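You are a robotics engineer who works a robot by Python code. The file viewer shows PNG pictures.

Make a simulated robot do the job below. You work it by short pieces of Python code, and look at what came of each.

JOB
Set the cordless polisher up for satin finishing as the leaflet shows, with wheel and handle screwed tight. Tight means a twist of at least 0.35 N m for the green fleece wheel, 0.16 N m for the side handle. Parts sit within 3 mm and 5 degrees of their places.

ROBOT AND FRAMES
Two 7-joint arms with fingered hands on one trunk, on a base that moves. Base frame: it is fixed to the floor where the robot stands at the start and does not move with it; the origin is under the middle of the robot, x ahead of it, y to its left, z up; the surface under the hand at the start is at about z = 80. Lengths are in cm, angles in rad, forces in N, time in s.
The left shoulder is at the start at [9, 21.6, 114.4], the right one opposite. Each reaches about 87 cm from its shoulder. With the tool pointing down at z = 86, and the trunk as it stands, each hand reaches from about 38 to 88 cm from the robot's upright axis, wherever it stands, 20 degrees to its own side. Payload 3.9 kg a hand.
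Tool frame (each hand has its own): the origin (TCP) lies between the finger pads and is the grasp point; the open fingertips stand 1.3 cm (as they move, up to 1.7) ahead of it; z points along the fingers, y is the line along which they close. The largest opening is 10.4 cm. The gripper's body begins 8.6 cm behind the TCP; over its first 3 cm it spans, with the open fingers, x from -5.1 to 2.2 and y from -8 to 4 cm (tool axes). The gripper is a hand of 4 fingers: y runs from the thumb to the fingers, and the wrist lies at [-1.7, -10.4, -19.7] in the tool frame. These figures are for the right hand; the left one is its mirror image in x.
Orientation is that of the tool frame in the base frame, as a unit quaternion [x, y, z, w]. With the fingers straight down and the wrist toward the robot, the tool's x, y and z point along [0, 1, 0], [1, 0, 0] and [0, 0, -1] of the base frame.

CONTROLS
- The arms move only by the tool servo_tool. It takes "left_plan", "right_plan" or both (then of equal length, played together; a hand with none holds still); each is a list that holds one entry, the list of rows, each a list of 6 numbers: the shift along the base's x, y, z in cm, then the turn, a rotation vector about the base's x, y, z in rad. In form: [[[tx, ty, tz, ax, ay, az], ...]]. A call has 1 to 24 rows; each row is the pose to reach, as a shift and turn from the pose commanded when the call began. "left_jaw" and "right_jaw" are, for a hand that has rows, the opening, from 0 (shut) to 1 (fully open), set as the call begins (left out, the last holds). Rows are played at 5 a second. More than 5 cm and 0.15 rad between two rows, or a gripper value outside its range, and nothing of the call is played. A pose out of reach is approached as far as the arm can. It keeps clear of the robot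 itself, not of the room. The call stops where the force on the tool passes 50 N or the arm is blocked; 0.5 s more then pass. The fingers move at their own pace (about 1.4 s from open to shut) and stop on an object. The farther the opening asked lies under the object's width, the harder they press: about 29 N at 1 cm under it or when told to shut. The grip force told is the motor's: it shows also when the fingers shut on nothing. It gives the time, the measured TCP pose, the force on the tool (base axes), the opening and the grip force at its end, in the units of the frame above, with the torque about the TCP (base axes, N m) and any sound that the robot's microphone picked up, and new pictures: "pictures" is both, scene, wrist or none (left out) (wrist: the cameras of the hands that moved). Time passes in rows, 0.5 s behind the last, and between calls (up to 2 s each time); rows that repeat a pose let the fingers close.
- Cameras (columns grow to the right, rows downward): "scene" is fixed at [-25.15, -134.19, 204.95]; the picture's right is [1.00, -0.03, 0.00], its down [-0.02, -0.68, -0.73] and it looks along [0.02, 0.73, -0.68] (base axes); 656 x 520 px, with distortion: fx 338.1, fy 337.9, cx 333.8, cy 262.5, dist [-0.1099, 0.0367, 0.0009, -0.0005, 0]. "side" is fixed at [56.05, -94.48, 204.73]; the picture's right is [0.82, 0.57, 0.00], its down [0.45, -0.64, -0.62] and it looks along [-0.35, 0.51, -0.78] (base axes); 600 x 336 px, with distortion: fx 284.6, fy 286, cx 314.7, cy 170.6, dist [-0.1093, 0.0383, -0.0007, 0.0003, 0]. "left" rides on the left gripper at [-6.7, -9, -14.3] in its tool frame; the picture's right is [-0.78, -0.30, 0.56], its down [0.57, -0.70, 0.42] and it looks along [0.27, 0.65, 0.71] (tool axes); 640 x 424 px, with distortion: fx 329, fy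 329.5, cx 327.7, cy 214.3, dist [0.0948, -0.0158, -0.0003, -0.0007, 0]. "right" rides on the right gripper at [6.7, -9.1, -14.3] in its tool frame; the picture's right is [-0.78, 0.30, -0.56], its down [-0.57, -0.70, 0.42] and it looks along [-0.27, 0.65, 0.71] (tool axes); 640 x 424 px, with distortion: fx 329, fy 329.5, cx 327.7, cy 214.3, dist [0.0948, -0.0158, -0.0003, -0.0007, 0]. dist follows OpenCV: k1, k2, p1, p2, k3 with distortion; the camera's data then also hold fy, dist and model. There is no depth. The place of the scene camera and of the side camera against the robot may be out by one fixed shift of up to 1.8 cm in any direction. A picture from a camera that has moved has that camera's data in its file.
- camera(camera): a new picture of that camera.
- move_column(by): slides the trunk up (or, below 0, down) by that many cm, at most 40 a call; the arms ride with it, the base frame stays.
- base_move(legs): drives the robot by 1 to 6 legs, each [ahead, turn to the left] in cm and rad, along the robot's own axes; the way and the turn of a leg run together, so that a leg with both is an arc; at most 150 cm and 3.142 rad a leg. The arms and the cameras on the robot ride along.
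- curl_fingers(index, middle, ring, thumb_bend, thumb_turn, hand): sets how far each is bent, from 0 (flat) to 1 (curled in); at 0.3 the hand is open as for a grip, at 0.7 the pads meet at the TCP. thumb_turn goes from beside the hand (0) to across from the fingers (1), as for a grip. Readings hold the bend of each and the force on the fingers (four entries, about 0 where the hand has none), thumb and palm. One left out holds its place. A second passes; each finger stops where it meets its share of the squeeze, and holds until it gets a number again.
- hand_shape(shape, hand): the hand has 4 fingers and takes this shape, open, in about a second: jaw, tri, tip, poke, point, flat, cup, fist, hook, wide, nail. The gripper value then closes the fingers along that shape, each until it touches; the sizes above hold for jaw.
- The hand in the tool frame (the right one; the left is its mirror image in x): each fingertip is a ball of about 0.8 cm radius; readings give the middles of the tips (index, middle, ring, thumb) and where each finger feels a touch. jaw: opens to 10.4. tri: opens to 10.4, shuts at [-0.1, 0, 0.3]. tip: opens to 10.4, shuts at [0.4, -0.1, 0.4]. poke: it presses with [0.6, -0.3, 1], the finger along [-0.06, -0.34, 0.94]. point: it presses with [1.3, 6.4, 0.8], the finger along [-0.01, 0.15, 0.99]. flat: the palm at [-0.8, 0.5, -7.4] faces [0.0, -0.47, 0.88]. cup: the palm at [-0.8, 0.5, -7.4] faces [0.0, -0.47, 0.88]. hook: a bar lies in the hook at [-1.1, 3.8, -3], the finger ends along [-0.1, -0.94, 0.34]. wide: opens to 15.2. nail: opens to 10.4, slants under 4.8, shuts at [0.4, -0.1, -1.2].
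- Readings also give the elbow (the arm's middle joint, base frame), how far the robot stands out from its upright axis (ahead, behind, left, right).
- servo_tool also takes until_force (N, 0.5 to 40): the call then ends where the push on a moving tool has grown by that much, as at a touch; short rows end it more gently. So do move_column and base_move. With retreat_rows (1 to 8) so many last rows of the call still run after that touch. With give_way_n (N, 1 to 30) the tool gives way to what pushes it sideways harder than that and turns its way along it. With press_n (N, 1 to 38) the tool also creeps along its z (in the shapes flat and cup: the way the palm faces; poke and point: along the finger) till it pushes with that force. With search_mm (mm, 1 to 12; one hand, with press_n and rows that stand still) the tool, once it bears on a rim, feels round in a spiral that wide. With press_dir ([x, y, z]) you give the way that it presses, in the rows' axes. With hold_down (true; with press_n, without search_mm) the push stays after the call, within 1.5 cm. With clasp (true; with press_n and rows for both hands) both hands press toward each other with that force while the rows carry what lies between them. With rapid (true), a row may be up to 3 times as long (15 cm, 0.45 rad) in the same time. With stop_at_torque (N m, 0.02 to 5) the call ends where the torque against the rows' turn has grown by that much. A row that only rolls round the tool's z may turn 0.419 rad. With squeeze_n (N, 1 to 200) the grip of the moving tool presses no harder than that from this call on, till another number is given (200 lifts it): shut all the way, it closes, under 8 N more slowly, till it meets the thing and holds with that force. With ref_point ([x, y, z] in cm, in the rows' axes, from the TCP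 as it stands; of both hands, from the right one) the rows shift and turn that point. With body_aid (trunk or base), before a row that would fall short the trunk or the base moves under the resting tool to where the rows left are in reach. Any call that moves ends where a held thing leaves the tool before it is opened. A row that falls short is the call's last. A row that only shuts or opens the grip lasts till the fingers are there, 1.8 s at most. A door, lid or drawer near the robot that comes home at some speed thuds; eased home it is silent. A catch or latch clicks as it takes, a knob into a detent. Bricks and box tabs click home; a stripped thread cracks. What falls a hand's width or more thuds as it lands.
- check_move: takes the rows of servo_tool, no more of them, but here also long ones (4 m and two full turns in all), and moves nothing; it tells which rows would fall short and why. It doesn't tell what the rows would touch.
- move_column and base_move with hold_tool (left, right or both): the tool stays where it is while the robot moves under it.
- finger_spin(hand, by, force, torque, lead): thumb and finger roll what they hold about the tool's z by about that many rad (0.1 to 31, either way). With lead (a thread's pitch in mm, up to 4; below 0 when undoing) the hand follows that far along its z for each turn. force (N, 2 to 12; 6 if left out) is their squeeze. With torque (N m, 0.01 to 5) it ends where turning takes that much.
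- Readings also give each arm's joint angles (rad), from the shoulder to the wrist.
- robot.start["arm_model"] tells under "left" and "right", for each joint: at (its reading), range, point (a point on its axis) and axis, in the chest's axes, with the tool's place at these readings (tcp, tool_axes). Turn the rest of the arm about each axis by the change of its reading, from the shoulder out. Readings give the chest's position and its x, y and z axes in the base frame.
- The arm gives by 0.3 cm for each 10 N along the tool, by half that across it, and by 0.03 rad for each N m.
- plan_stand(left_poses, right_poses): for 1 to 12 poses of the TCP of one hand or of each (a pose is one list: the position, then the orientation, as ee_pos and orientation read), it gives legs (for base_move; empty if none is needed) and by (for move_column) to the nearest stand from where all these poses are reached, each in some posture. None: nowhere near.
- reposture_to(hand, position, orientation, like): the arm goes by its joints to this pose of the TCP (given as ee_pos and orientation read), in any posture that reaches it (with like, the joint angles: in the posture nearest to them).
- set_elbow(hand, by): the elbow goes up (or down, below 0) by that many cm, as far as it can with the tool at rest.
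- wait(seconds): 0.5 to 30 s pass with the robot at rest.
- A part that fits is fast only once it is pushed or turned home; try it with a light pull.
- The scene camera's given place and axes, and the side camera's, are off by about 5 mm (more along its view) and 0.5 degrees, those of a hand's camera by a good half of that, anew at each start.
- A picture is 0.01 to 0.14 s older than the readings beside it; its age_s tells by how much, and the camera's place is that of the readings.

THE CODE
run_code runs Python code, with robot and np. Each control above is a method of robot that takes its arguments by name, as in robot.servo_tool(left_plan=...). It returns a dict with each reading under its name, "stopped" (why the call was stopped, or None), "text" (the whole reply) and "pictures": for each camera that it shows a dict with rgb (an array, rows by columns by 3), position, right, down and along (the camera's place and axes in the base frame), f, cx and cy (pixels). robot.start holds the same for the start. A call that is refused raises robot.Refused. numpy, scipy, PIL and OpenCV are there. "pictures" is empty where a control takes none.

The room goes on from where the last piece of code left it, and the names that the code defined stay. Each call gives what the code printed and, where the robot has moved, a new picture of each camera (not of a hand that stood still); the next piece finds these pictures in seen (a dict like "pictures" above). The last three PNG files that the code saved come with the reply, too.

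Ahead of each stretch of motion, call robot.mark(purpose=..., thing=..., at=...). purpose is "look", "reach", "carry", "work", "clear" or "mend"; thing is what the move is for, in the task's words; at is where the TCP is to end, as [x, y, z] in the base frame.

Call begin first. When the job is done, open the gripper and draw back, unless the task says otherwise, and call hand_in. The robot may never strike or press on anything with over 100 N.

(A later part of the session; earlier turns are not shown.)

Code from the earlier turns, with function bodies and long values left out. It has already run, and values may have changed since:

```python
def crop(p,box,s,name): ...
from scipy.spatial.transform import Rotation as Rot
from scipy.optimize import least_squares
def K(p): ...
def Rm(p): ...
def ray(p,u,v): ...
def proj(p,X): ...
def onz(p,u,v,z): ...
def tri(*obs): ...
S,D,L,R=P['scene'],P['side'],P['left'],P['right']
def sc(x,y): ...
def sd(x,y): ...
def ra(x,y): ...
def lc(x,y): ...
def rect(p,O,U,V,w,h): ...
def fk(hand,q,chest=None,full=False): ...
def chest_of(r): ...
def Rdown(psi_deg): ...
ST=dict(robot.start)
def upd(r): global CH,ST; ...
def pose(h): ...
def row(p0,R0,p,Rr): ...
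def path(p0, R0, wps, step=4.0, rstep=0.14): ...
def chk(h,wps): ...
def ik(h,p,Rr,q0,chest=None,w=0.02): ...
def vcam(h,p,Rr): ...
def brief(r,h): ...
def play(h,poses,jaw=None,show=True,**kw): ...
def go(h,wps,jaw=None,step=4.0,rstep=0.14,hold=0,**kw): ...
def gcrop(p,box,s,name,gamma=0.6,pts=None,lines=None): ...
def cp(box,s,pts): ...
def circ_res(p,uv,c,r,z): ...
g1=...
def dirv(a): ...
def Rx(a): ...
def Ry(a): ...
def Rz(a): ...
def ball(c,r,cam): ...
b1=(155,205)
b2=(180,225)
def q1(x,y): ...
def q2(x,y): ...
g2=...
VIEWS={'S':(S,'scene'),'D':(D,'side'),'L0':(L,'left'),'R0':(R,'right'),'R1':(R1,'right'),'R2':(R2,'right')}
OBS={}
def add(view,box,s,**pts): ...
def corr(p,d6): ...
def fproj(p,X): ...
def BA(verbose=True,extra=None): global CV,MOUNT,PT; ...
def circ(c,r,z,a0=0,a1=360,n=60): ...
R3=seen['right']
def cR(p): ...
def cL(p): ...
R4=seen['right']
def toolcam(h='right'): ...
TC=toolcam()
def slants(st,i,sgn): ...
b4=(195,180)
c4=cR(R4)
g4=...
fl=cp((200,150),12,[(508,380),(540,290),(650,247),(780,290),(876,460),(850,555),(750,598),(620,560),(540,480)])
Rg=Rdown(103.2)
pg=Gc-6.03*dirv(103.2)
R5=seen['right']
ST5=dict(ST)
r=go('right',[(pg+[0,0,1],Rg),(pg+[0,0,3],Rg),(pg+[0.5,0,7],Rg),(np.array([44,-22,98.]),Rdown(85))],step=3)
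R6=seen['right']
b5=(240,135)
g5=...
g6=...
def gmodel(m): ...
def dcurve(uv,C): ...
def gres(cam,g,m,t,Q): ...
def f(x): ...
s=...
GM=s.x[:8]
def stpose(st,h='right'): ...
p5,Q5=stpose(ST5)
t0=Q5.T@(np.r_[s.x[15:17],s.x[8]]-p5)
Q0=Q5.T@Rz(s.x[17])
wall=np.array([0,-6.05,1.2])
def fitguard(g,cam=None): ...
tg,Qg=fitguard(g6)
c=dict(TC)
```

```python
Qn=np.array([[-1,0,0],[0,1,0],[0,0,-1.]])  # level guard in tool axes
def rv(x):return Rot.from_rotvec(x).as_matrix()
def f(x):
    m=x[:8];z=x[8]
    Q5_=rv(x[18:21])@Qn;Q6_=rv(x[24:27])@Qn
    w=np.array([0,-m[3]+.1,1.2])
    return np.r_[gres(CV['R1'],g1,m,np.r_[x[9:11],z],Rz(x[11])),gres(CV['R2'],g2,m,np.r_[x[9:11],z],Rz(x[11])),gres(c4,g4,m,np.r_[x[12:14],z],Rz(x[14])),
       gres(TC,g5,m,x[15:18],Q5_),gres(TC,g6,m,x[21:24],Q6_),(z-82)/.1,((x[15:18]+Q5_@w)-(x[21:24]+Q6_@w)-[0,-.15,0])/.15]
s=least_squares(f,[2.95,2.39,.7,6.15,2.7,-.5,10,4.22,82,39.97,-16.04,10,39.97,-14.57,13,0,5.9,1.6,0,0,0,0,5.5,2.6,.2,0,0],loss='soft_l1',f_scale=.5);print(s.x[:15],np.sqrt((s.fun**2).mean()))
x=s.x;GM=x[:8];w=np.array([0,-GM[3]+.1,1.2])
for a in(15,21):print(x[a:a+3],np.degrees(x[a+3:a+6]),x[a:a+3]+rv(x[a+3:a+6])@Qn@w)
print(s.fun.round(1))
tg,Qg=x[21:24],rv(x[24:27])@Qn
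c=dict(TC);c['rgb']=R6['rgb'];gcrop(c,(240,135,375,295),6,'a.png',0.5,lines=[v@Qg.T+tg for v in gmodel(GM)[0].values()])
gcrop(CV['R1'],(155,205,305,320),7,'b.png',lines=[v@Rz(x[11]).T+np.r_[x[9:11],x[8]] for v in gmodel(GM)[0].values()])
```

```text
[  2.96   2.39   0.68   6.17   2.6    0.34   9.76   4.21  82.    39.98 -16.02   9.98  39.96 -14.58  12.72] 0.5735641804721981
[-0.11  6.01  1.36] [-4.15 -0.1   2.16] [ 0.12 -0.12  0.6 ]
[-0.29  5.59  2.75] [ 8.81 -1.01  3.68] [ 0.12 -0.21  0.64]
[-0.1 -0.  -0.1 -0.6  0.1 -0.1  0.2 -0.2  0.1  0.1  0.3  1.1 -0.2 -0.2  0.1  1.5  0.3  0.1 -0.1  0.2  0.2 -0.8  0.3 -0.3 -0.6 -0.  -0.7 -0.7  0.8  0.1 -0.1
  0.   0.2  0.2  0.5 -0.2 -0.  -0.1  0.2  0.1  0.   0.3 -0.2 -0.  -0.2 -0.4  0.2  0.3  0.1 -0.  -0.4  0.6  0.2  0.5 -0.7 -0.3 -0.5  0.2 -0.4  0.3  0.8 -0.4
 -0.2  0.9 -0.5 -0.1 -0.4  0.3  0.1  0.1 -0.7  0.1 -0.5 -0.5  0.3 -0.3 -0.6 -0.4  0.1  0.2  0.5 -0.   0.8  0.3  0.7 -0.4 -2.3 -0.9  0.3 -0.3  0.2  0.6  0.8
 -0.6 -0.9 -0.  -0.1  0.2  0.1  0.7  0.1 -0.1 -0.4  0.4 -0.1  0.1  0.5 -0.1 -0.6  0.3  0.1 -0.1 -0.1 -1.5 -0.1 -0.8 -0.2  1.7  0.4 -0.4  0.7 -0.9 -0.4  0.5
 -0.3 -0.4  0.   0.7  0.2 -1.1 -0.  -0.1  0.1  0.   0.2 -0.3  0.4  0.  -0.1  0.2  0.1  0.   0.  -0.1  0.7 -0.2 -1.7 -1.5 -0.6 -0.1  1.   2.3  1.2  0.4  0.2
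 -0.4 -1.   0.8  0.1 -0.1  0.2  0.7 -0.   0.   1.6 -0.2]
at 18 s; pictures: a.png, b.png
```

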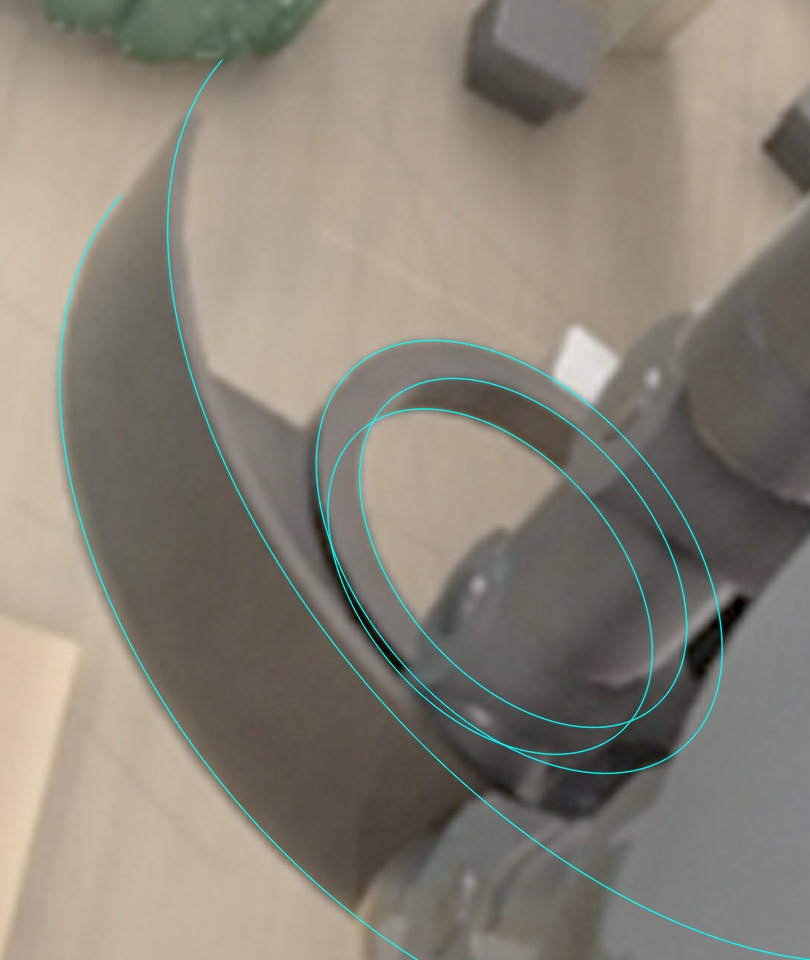

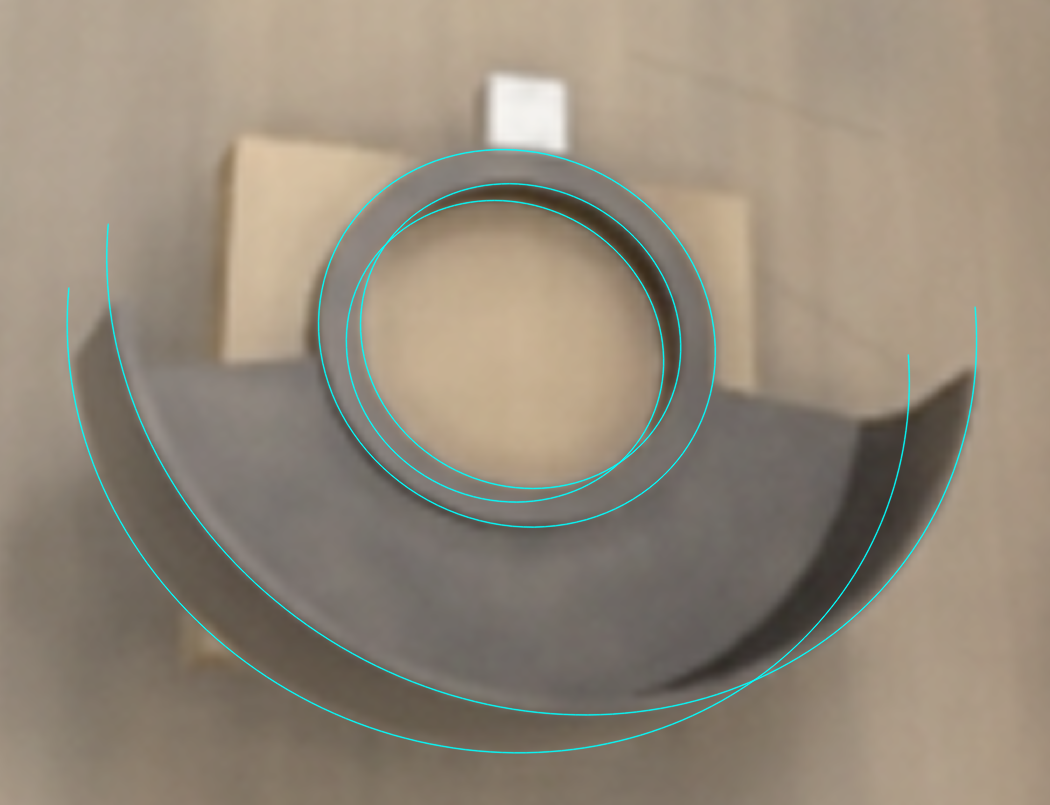

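```python
Nk=np.array([59.7,-37.48,91.8]);AX=100.2
Rp=Rz(AX-180-90)@Qg.T
def gpose(c,Rp=None,t=None): return np.array(c)-Rp@(tg if t is None else t)
print(Rp,gpose(Nk,Rp))
Rt=lambda psi: Rz(psi-(AX-180))@Rp
for p,psi in(([48,-26,102],30),([52,-28,102],0),([54,-30,102],-30),([55,-31,102],-50),([56,-31,101],-80),([58.7,-31.6,100],-80),([55,-32,104],-60)):
    c=vcam('right',p,Rt(psi));print(p,psi,c['position'],proj(c,[Nk,PT['boss'],[53.5,-12,88],PT['htop'],[66,-17,88]]).round(0).tolist())
wps=[(np.array([48,-26,101.]),Rt(40)),(np.array([52,-29,101.]),Rt(-10)),(np.array([56,-31,101.]),Rt(-60)),(gpose(Nk+[0,0,5],Rp),Rp),(gpose(Nk+[0,0,-1],Rp),Rp)]
print(chk('right',wps))
```

```text
[[ 0.97  0.24  0.05]
 [ 0.24 -0.96 -0.15]
 [ 0.01  0.15 -0.99]] [ 58.53 -31.64  93.66]
[48, -26, 102] 30 [ 35.2  -26.7  114.81] [[406.0, 392.0], [350.0, 431.0], [203.0, 198.0], [214.0, 514.0], [310.0, 214.0]]
[52, -28, 102] 0 [ 40.57 -22.21 114.81] [[360.0, 321.0], [321.0, 375.0], [35.0, 221.0], [226.0, 566.0], [201.0, 177.0]]
[54, -30, 102] -30 [ 47.   -19.27 114.81] [[316.0, 279.0], [295.0, 339.0], [-203.0, 386.0], [286.0, 567.0], [49.0, 191.0]]
[55, -31, 102] -50 [ 52.09 -18.52 114.81] [[288.0, 265.0], [280.0, 326.0], [-308.0, 625.0], [330.0, 539.0], [-85.0, 262.0]]
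[56, -31, 101] -80 [ 59.72 -18.74 113.81] [[262.0, 247.0], [271.0, 301.0], [-100.0, 895.0], [388.0, 443.0], [-222.0, 490.0]]
[58.7, -31.6, 100] -80 [ 62.42 -19.34 112.81] [[287.0, 268.0], [294.0, 322.0], [-20.0, 930.0], [422.0, 476.0], [-194.0, 556.0]]
[55, -32, 104] -60 [ 54.3  -19.2  116.81] [[257.0, 270.0], [256.0, 328.0], [-288.0, 730.0], [322.0, 518.0], [-171.0, 340.0]]
every row is in reach
right fingertips at the last pose, as now bent (base frame): [[59.2, -31.8, 92.3], [57.5, -32.4, 92.3], [55.1, -30.9, 98.9], [58.2, -30.6, 92.3]]
at 18 s; pictures: scene, side
```

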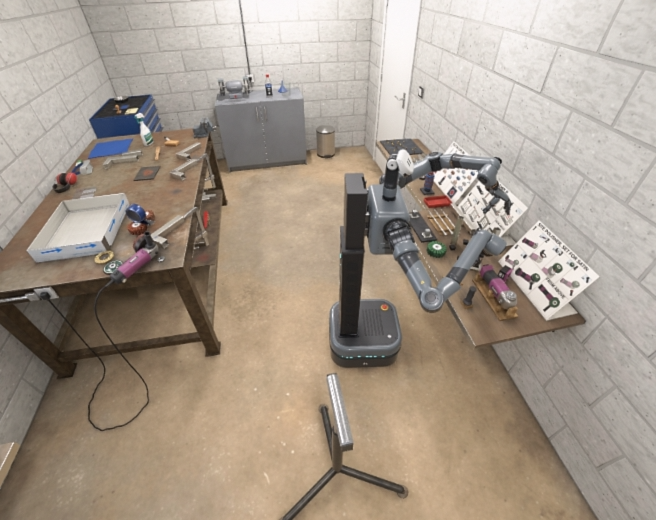

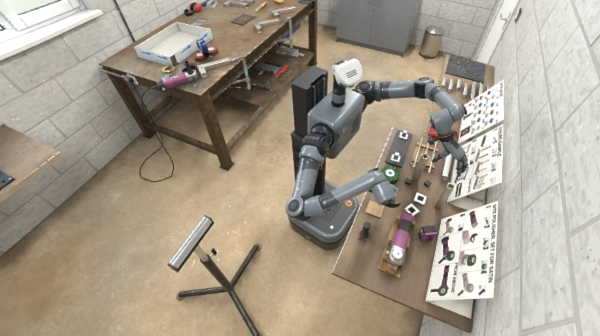

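```python
pv=np.array([52.5,-32,102.]);c=vcam('right',pv,Rt(-72));print(proj(c,[Nk,PT['boss']]))
robot.mark(purpose='carry',thing='guard',at=[58.5,-31.6,92.7])
r=go('right',[(np.array([47,-25.5,100.5]),Rt(30)),(np.array([50,-29.5,101.8]),Rt(-25)),(pv,Rt(-72))],rstep=.14)
print(r['right_fingertips'],r['right_touch'])
```

```text
[[233.13 231.86]
 [241.31 290.17]]
{'clock': 22.6, 'stopped': None, 'ee_pos': [52.39, -32.06, 102.04], 'force': [-0.5, -0.2, -0.7], 'wrist_torque': [0.03, 0.0, -0.03], 'opening': 0.01, 'grasp_force': 27.9, 'finger forces': [16.2, 10.6, 0.0, 0.0, 26.8, 0.0], 'joint angles': [1.23, 1.443, -1.096, 2.257, 1.052, -2.012, 2.155], 'elbow': [23.08, -46.92, 117.46]}
  yaw -68.5 z [0.067, -0.141, -0.988]
  | right_touch: [[0.78, -0.16, 0.33], [-1.12, -0.09, 0.28], -, [0.01, -0.62, 0.26]]
[[0.73, 0.37, 0.45], [-1.14, 0.44, 0.45], [-3.03, -0.4, -6.39], [0.02, -1.11, 0.2]] [[0.78, -0.16, 0.33], [-1.12, -0.09, 0.28], None, [0.01, -0.62, 0.26]]
at 23 s; pictures: scene, right, side
```

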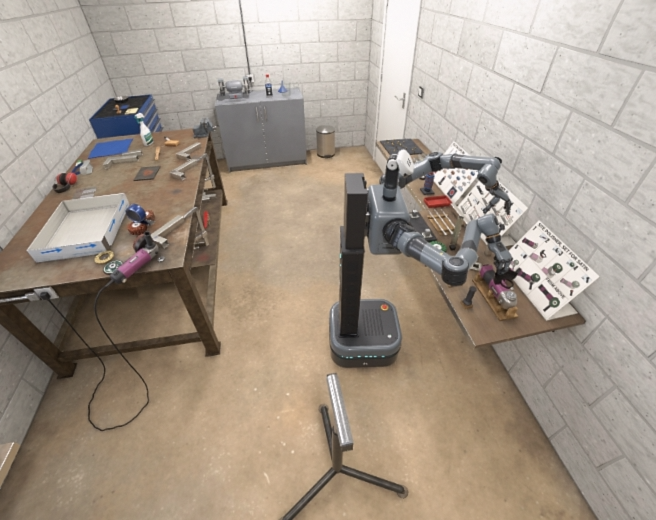

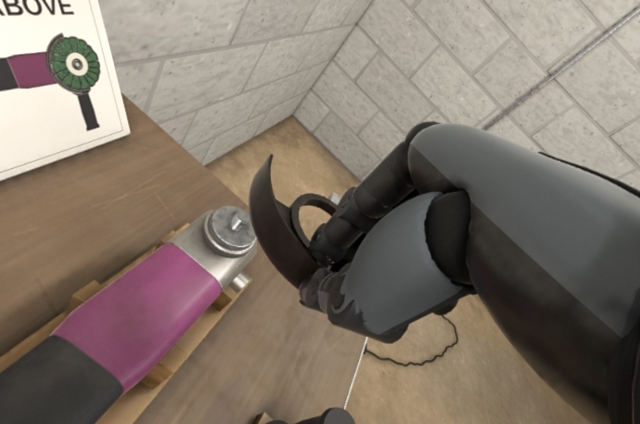

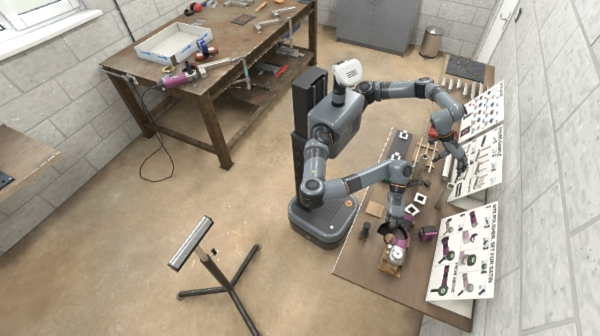

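```python
P7=dict(seen);R7=seen['right'];ST7=dict(ST)
gcrop(R7,(160,195,270,305),10,'a.png',0.8)
gcrop(R7,(240,135,375,295),7,'b.png',0.5)
gcrop(R7,(0,0,160,190),6,'c.png',0.9)
```

```text
at 23 s; pictures: a.png, b.png, c.png
```

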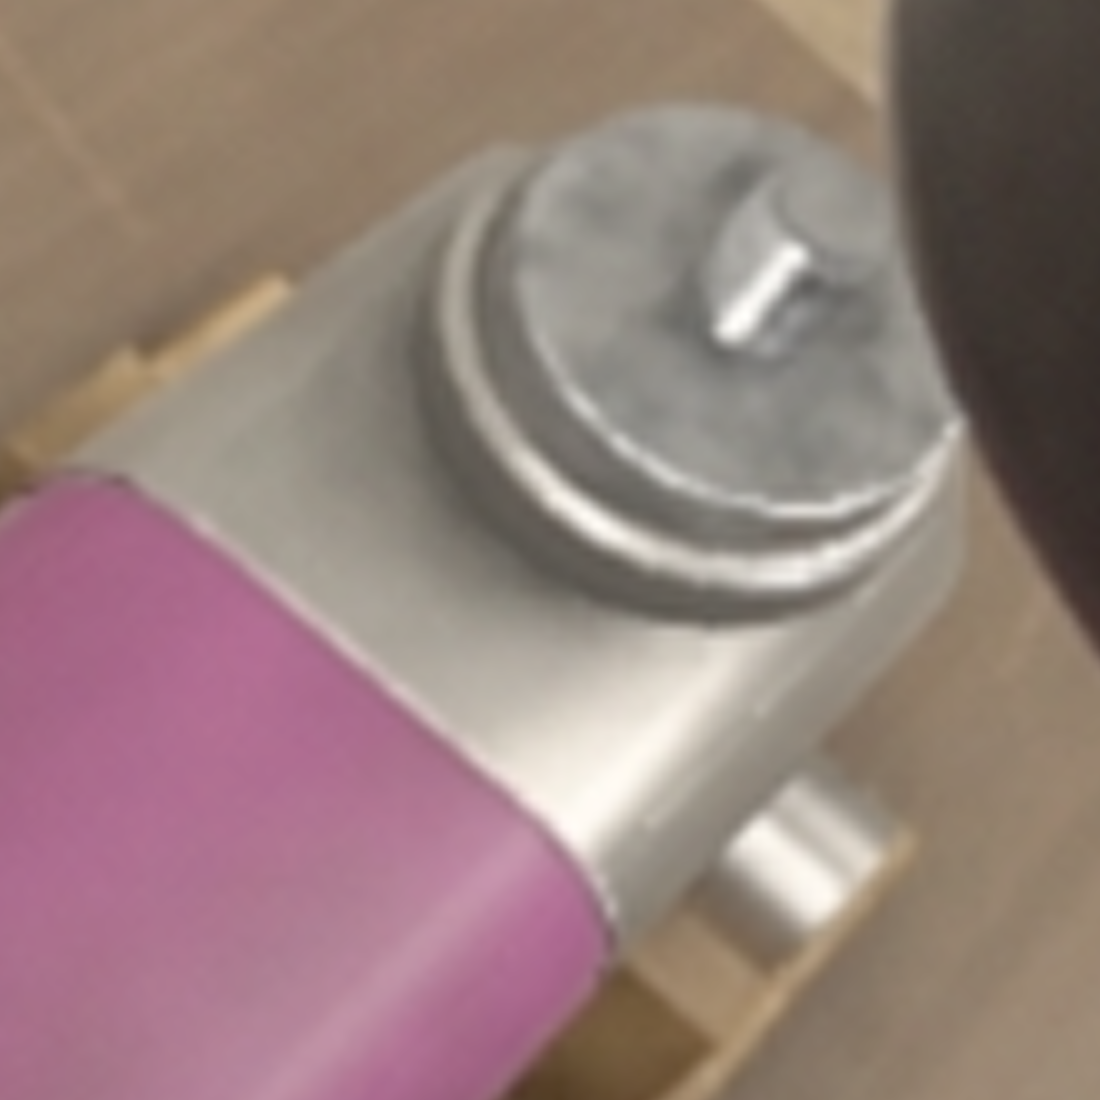

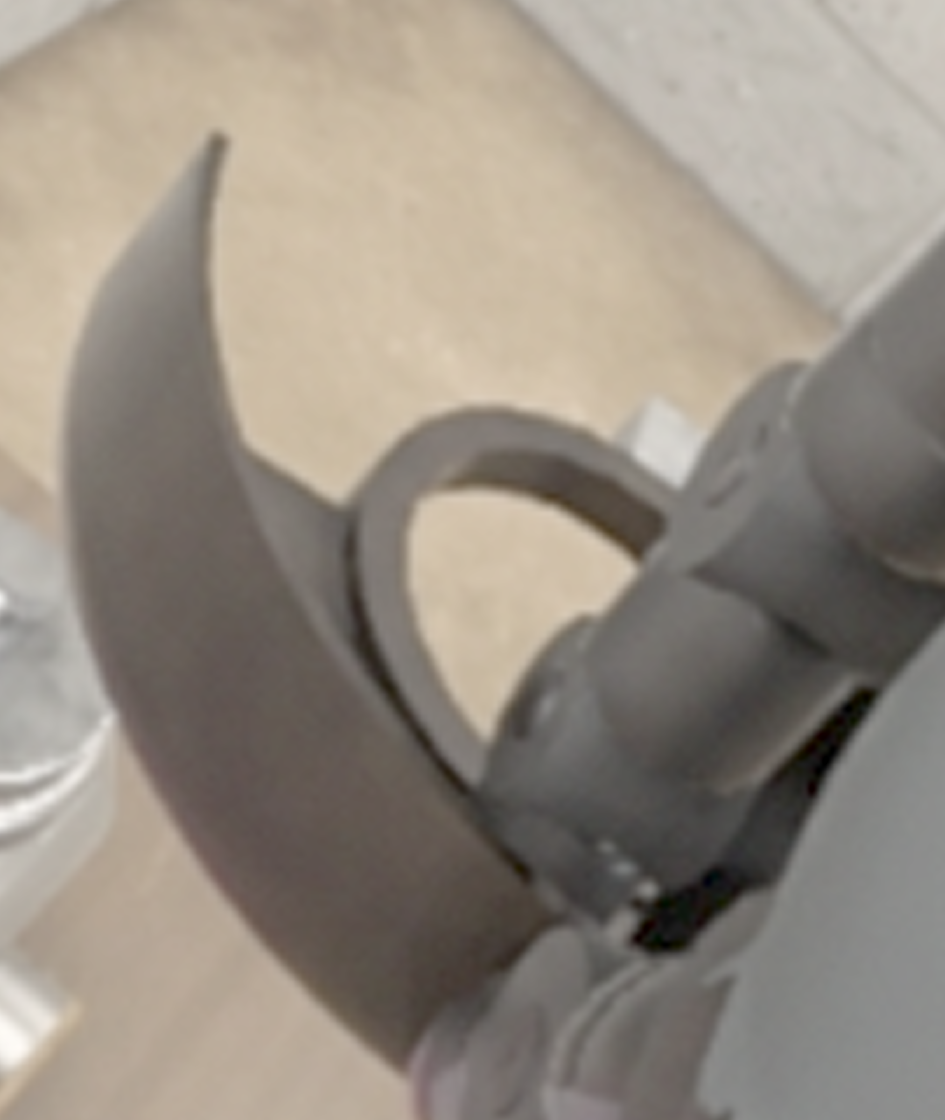

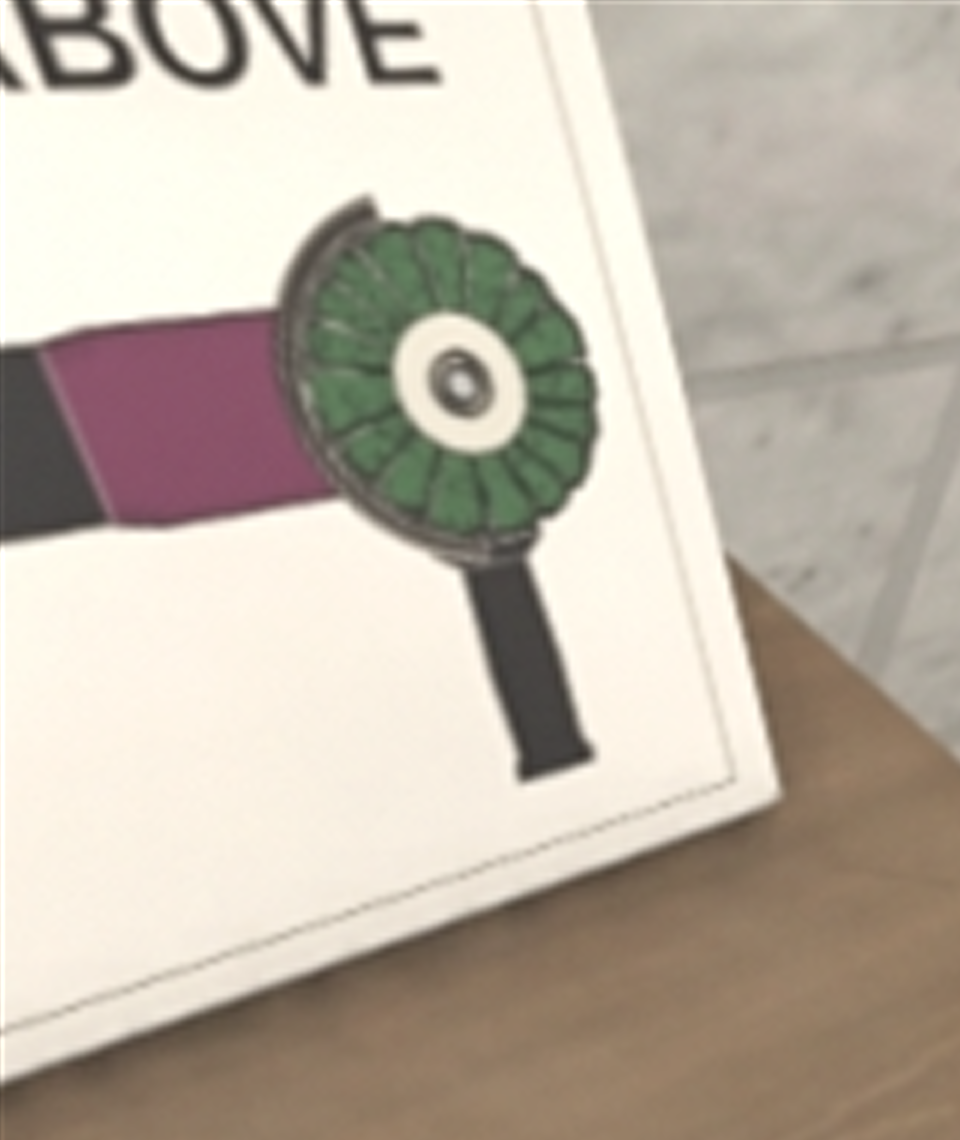

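```python
VIEWS.update(R3=(R3,'right'),R4=(R4,'right'),R5=(R5,'right'),R6=(R6,'right'),R7=(R7,'right'))
add('R7',(0,0),6,lBR=(782,797),lwh=(461,383),lfr=(735,777),lh1=(519,781),lh2=(594,757))
add('R6',(270,295),5,batA=(912,499),batB=(1054,391),batC=(812,262),batD=(947,186),bRN=(137,75),cap1=(-0,0));OBS.pop(('cap1','R6'))
add('R4',b4,5,blk1=(374,107));add('R3',(205,150),4.5,blk1=(352,173));add('R5',b5,7,blk1=(367,216))
gcrop(R,(225,75,345,175),9,'a.png',1.0)
gcrop(R6,(135,0,400,320),4,'b.png',0.8)
gcrop(R5,(330,0,560,140),5,'c.png',0.8)
```

```text
at 23 s; pictures: a.png, b.png, c.png
```

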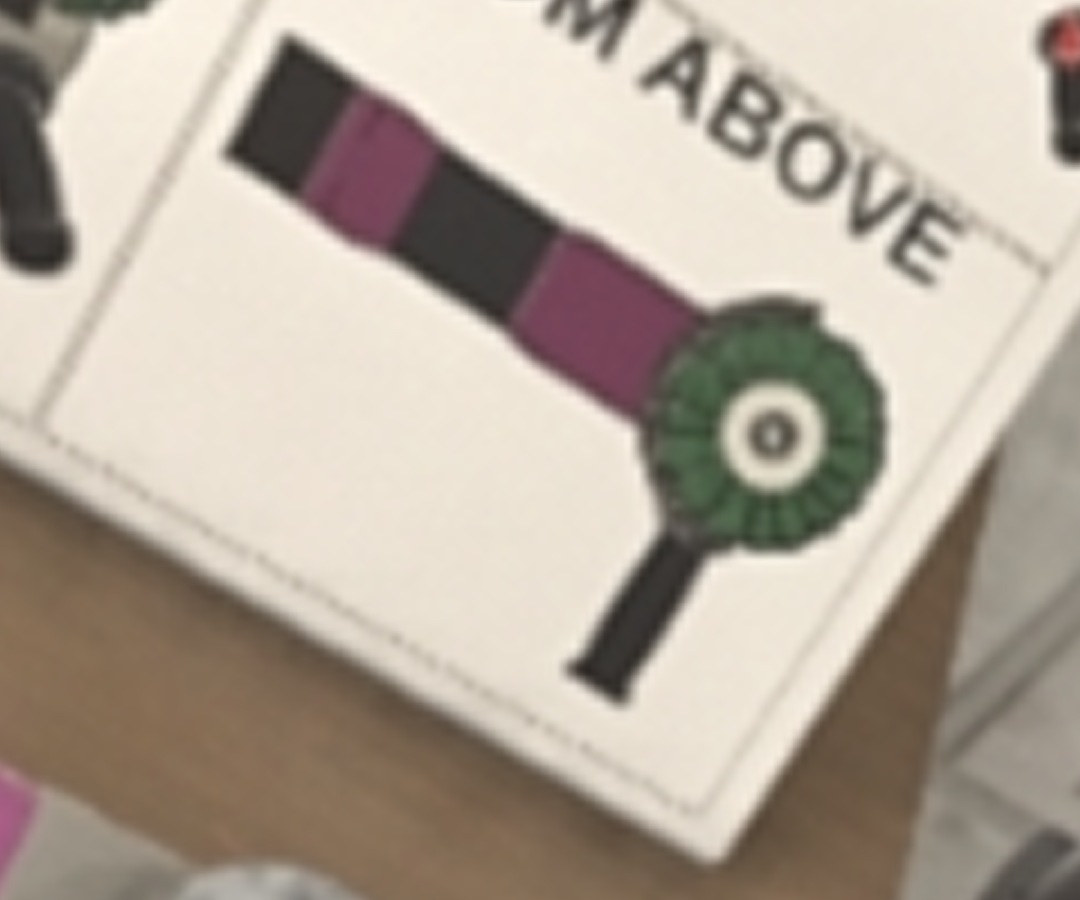

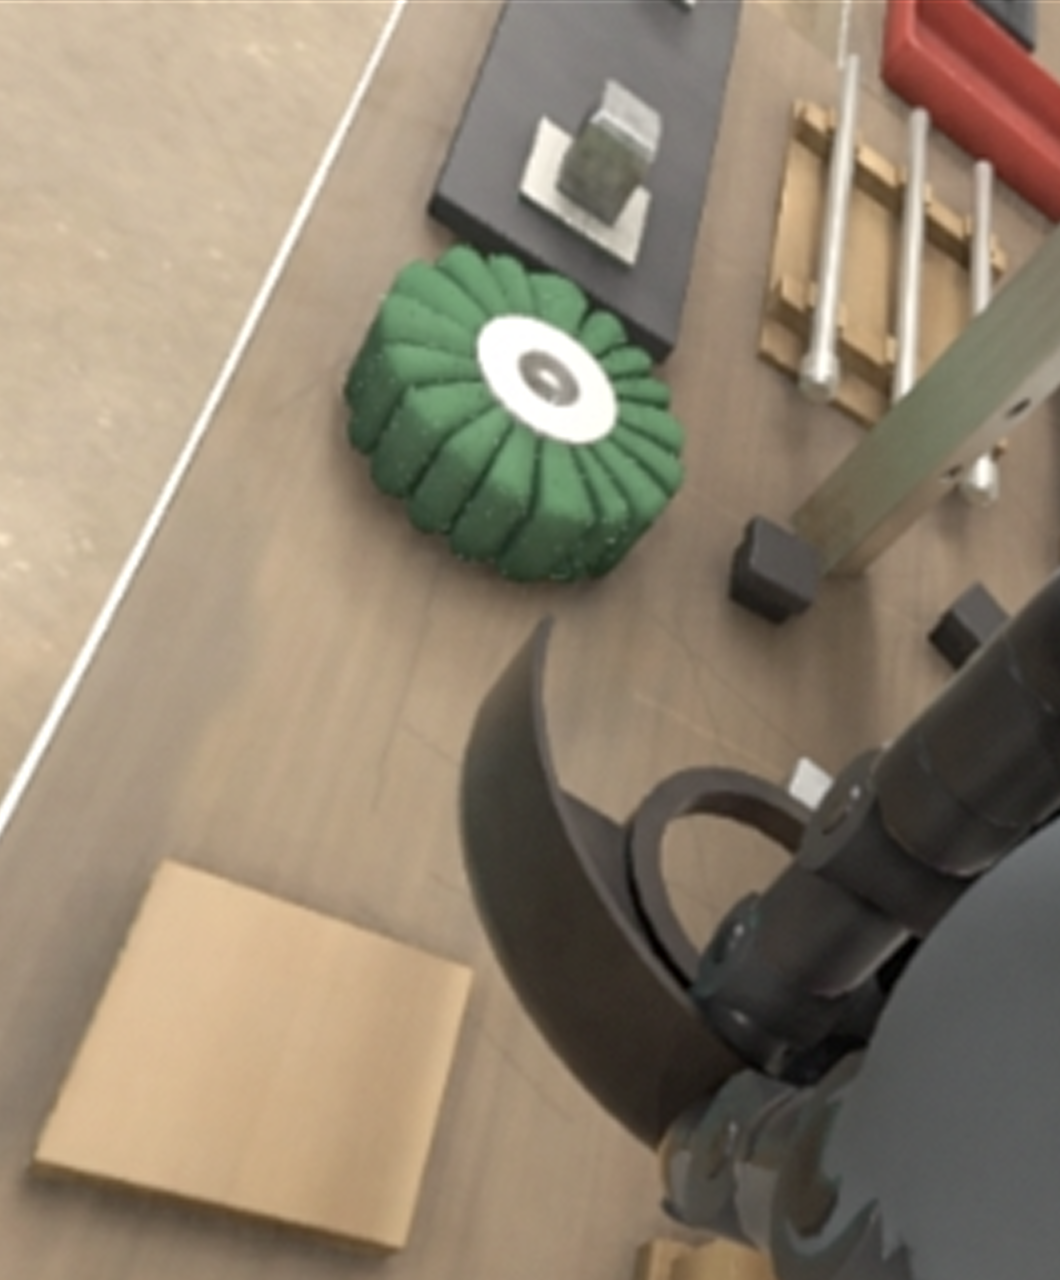

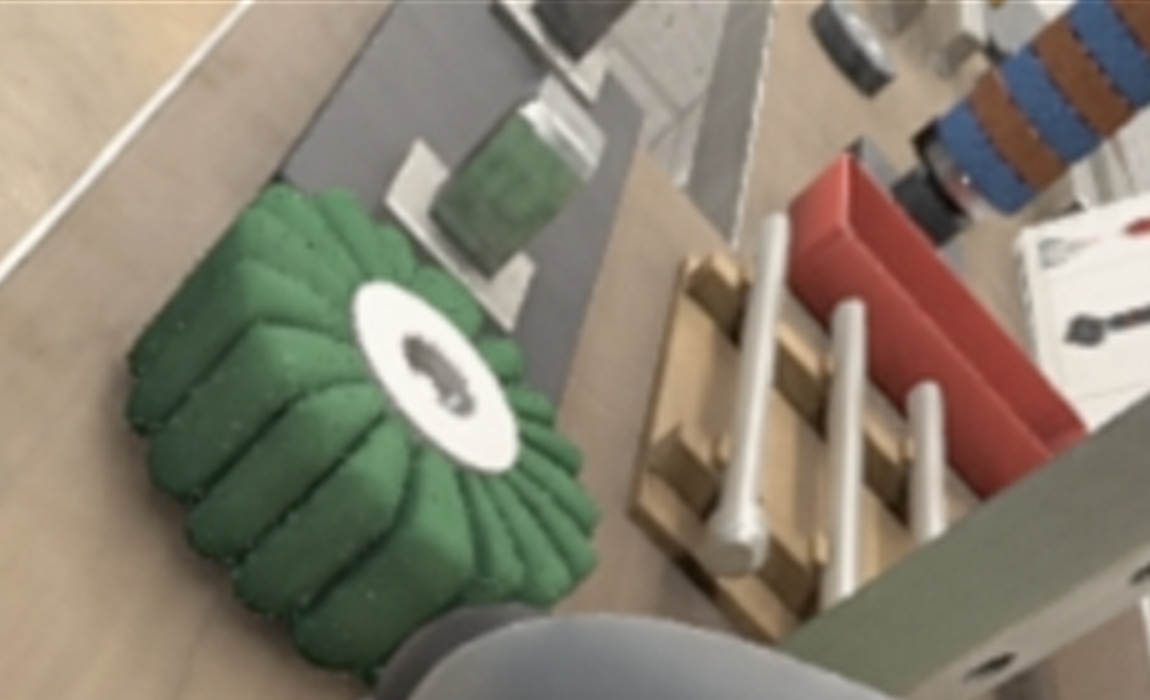

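```python
add('R0',(225,75),9,lwh=(773,436),lfr=(700,815),lh1=(566,668),lh2=(626,706),lBR=(714,866))
add('R6',(135,0),4,wheel=(547,378),sq1=(520,188),sq2=(635,266),sq3=(544,117),plA=(435,193),blk1=(166,860),blk2=(472,971),blk3=(35,1158),cap1=(783,562),rod1=(818,380),wb=(757,349))
add('R5',(330,0),5,wheel=(436,375),sq1=(385,203),sq2=(512,331),sq3=(418,138),rod1=(733,556),wb=(631,507))
add('R4',b4,5,blk3=(33,625));add('R1',(180,0),5,wb=(520,290));add('R2',(330,0),3,wb=(309,350))
fl7=cp((160,195),10,[(517,260),(550,165),(680,100),(790,130),(540,350),(620,440),(800,516),(900,487),(955,425)])
for v,pts in(('R0',fl),('R7',fl7)):
    cam=cR(VIEWS[v][0]);s2=least_squares(lambda x:circ_res(cam,pts,x[:2],x[2],91.8),[59.5,-37.5,2]);print(v,s2.x,np.abs(s2.fun).max())
    OBS['fl',v]=fproj(cam,np.r_[s2.x[:2],91.8])[0]
BA(['fl','boss','wheel','blk1','blk2','blk3','htop','lBR','bRN','batA','batB','batC','batD'])
```

```text
R0 [ 59.87 -37.55   2.11] 0.057985278026021714
R7 [ 59.7  -38.12   2.07] 0.06112201353147162
cost 67.9485885928876 153
scene [ 0.    0.05 -0.07] [ 0.18 -0.2  -0.06]
side [0.12 0.04 0.06] [ 0.08 -0.12 -0.08]
left [ 0.11  0.06 -0.27] [-0.15 -0.08 -0.06]
right [ 0.22  0.25 -0.04] [ 0.09 -0.03  0.06]
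shift [ 0.58 -0.02 -0.32] right sig [0.1  0.1  0.14] [0.12 0.11 0.11]
bRN [ 50.77 -16.97  81.27] [0.2  0.18 0.44] {'S': 0.2, 'R1': 0.1, 'R0': 0.6, 'R6': 0.7}
batA [ 66.23 -20.22  88.01] [0.15 0.09 0.23] {'D': 1.8, 'L0': 0.5, 'R0': 0.2, 'R6': 0.4}
batB [ 70.65 -16.66  88.06] [0.17 0.1  0.23] {'D': 1.2, 'L0': 0.7, 'R0': 0.3, 'R6': 0.5}
batC [ 63.49 -16.87  88.01] [0.14 0.1  0.22] {'L0': 0.8, 'R0': 0.4, 'R6': 0.4}
batD [ 67.83 -13.39  87.85] [0.16 0.11 0.23] {'L0': 0.5, 'R0': 0.4, 'R6': 0.2}
blk1 [ 35.62 -13.99  81.41] [0.07 0.11 0.22] {'R1': 0.1, 'R2': 0.2, 'R4': 0.2, 'R3': 0.3, 'R5': 0.5, 'R6': 0.4}
blk2 [ 43.42 -12.56  81.29] [0.15 0.24 0.45] {'R1': 0.4, 'R2': 0.2, 'R6': 0.4}
blk3 [ 36.9  -21.06  80.45] [0.07 0.2  0.71] {'R6': 0.5, 'R4': 0.3}
boss [ 55.42 -37.57  87.6 ] [0.15 0.08 0.3 ] {'D': 0.5, 'S': 0.8, 'R0': 0.3}
fl [ 59.47 -37.69  92.22] [0.08 0.08 0.2 ] {'D': 0.3, 'S': 0.9, 'R0': 0.4, 'R7': 0.1}
htop [ 42.49 -32.93  91.67] [0.13 0.07 0.42] {'S': 0.2, 'R0': 0.0}
lBR [ 78.63 -44.31  80.6 ] [0.19 0.14 0.27] {'S': 0.4, 'R0': 0.6, 'R7': 0.2}
wheel [37.05  5.74 84.41] [0.1  0.21 0.23] {'D': 0.1, 'S': 0.4, 'R2': 0.3, 'R1': 0.0, 'R6': 0.2, 'R5': 0.1}
at 23 s; pictures: none, as the robot has not moved
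```

```python
TC=toolcam();Nk=PT['fl'].copy()
b7=(160,195);b0=(200,150)
col_top={'R7':cp(b7,10,[(438,300),(480,440),(560,535),(740,590),(860,555)]),'R0':cp(b0,12,[(447,420),(490,540),(580,620),(720,655)])}
col_bot={'R7':cp(b7,10,[(415,350),(470,500),(560,580),(720,628)])}
def f(x):
    return np.concatenate([circ_res(CV[v],col_top[v],Nk[:2],x[0],x[1]) for v in col_top]+[circ_res(CV[v],col_bot[v],Nk[:2],x[0],x[2]) for v in col_bot])
s=least_squares(f,[2.3,91.5,90.8]);print(s.x,s.fun);CL=s.x
print(tri((CV['R7'],*cp(b7,10,(828,212))),(CV['R0'],*cp(b0,12,(752,345)))))
g7=dict(ro=cp(b5,7,[(357,570),(385,470),(490,406),(620,450),(390,675),(465,785)]),
 ri=cp(b5,7,[(405,560),(432,490),(510,449),(655,508),(435,675)]),
 rib=cp(b5,7,[(470,485),(550,503),(635,557)]),
 wt=cp(b5,7,[(212,132),(204,280),(228,460),(310,630),(420,770),(525,890)]),
 pts=dict(horn=cp(b5,7,(212,132)),t1=cp(b5,7,(655,397)),t4=cp(b5,7,(628,452))))
g7['wt']=cp(b5,7,[(212,132),(198,280),(226,460),(310,630),(420,770),(525,890)])
def fitguard(g,use=('ro','ri','rib','wt'),cam=None,w0=(0.12,-0.25,0.62)):
    gg={k:v for k,v in g.items() if k in use};gg['pts']={k:v for k,v in g['pts'].items() if k!='hb'}
    def f(x):
        Q=rv(x[3:])@Qn
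        return np.r_[gres(cam or TC,gg,GM,x[:3],Q),((x[:3]+Q@w)-w0)/[.5,.15,.3]]
    s=least_squares(f,[0,5.5,2.7,.15,0,0],loss='soft_l1',f_scale=.5);Q=rv(s.x[3:])@Qn
    sg=np.sqrt(np.diag(np.linalg.inv(s.jac.T@s.jac)))*.5
    print('t',s.x[:3],'rot',np.degrees(s.x[3:]),'rms %.2f'%np.sqrt((s.fun**2).mean()),'wall',s.x[:3]+Q@w,'sig',sg[:3],np.degrees(sg[3:]));return s.x[:3],Q
fitguard(g5);fitguard(g6);tg,Qg=fitguard(g7)
c=dict(TC);c['rgb']=R7['rgb'];gcrop(c,(240,135,375,295),6,'a.png',0.5,lines=[v@Qg.T+tg for v in gmodel(GM)[0].values()])
gcrop(CV['R7'],(160,195,270,305),8,'b.png',0.8,lines=[circ(Nk,2.05,Nk[2]),circ(Nk,CL[0],CL[1]),circ(Nk,CL[0],CL[2]),circ(Nk,.7,Nk[2]),circ(Nk,.7,Nk[2]+1.2)])
```

```text
[ 2.25 91.18 90.56] [ 0.05 -0.    0.07 -0.01 -0.05  0.05 -0.01 -0.05 -0.05  0.   -0.02 -0.01  0.03]
(array([ 59.45, -37.58,  93.8 ]), [0.0, 0.0])
t [-0.21  5.92  1.33] rot [-3.94 -0.37  1.63] rms 0.42 wall [-0.03 -0.22  0.55] sig [0.02 0.07 0.07] [0.28 0.4  0.45]
t [-0.41  5.57  2.78] rot [ 9.15 -1.46  3.42] rms 0.41 wall [-0.01 -0.22  0.64] sig [0.02 0.07 0.07] [0.23 0.35 0.42]
t [-0.35  5.48  2.92] rot [10.55 -0.93  3.87] rms 0.46 wall [ 0.08 -0.25  0.63] sig [0.02 0.06 0.07] [0.19 0.34 0.42]
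at 23 s; pictures: a.png, b.png
```

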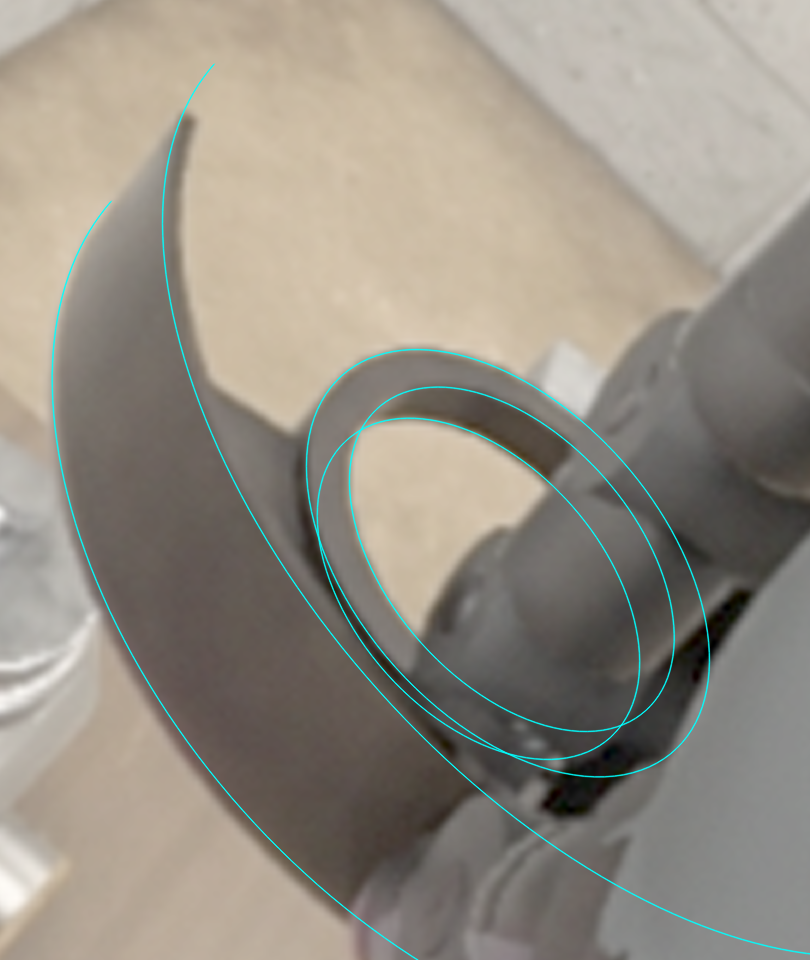

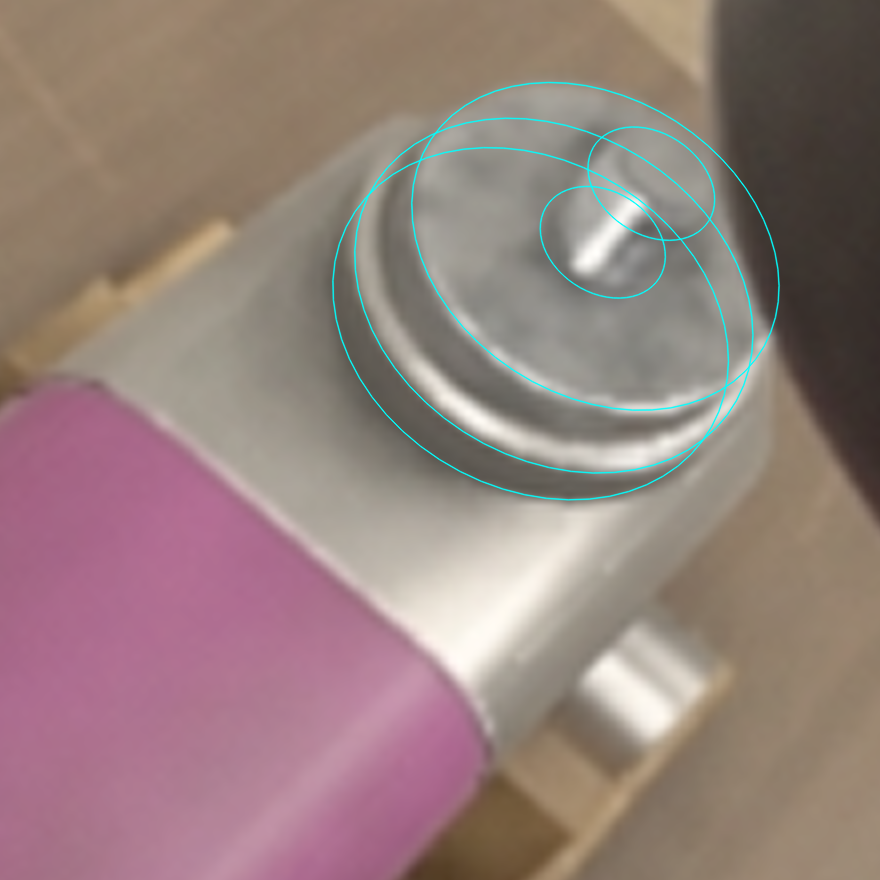

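```python
print(np.degrees(np.arctan2(*(PT['bRN']-PT['bFN'])[1::-1])))
Rp=Rz(AX-180-90)@Qg.T
c1=np.r_[Nk[:2],96.5];c2=np.r_[Nk[:2],93.3]
robot.mark(purpose='carry',thing='guard',at=gpose(np.r_[Nk[:2],91.3],Rp).round(1).tolist())
wps=[(gpose(c1+[-1,0,1],Rp),Rp),(gpose(c1+[0,0,-1],Rp),Rp),(gpose(c2,Rp),Rp)]
print(chk('right',wps))
r=go('right',wps,step=1.8)
print(r['right_fingertips'],r['right_touch'])
```

```text
100.15197524043815
every row is in reach
right fingertips at the last pose, as now bent (base frame): [[59.2, -32.0, 94.8], [57.5, -32.5, 94.8], [55.1, -31.0, 101.3], [58.2, -30.7, 94.7]]
{'clock': 24.7, 'stopped': None, 'ee_pos': [58.39, -31.86, 95.07], 'force': [-0.2, 0.8, -1.3], 'wrist_torque': [0.05, 0.01, 0.01], 'opening': 0.01, 'grasp_force': 27.9, 'finger forces': [17.7, 10.7, 0.0, 0.0, 27.9, 0.0], 'joint angles': [1.419, 1.244, -1.487, 1.977, 1.025, -1.892, 2.311], 'elbow': [28.19, -43.36, 117.4]}
  yaw -75.6 z [0.054, -0.176, -0.983]
  | right_touch: [[0.71, -0.12, 0.31], [-1.19, -0.14, 0.28], -, [0.02, -0.6, 0.29]]
[[0.66, 0.33, 0.35], [-1.14, 0.44, 0.45], [-3.03, -0.4, -6.39], [0.02, -1.11, 0.2]] [[0.71, -0.12, 0.31], [-1.19, -0.14, 0.28], None, [0.02, -0.6, 0.29]]
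at 25 s; pictures: scene, right, side
```

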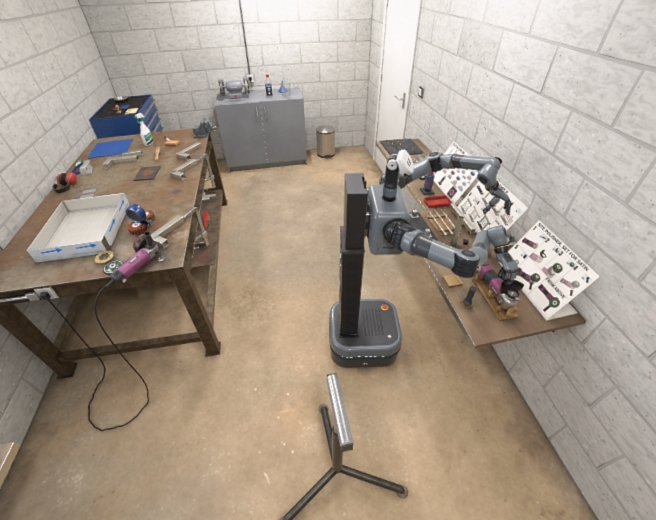

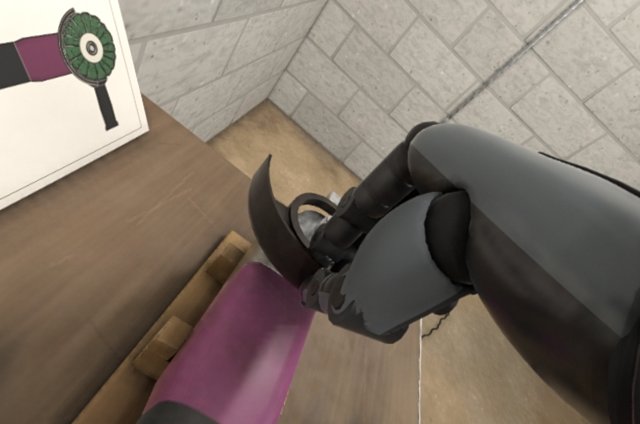

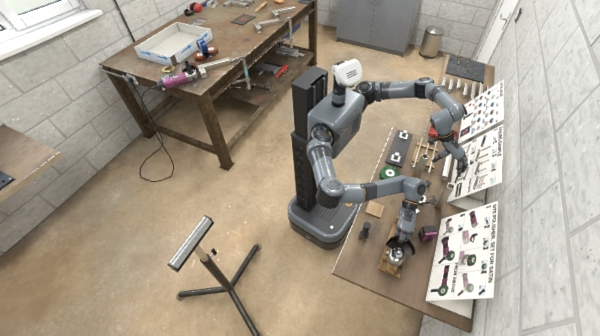

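```python
P8=dict(seen);R8=seen['right'];ST8=dict(ST)
c=dict(TC);c['rgb']=R8['rgb'];gcrop(c,(240,135,375,295),7,'a.png',0.5,lines=[v@Qg.T+tg for v in gmodel(GM)[0].values()])
gcrop(cR(R8),(280,185,350,255),12,'b.png',0.7,lines=[circ(Nk,2.05,Nk[2]),circ(Nk,.6,Nk[2]),circ(Nk,.6,Nk[2]+1.4)])
gcrop(R8,(240,135,375,295),7,'c.png',0.5)
print(proj(cR(R8),[PT[k] for k in('lBR','lwh','lfr','lh1','lh2')]))
```

```text
[[148.63 130.45]
 [ 91.53  48.31]
 [141.29 126.94]
 [105.8  130.53]
 [117.87 124.7 ]]
at 25 s; pictures: a.png, b.png, c.png
```

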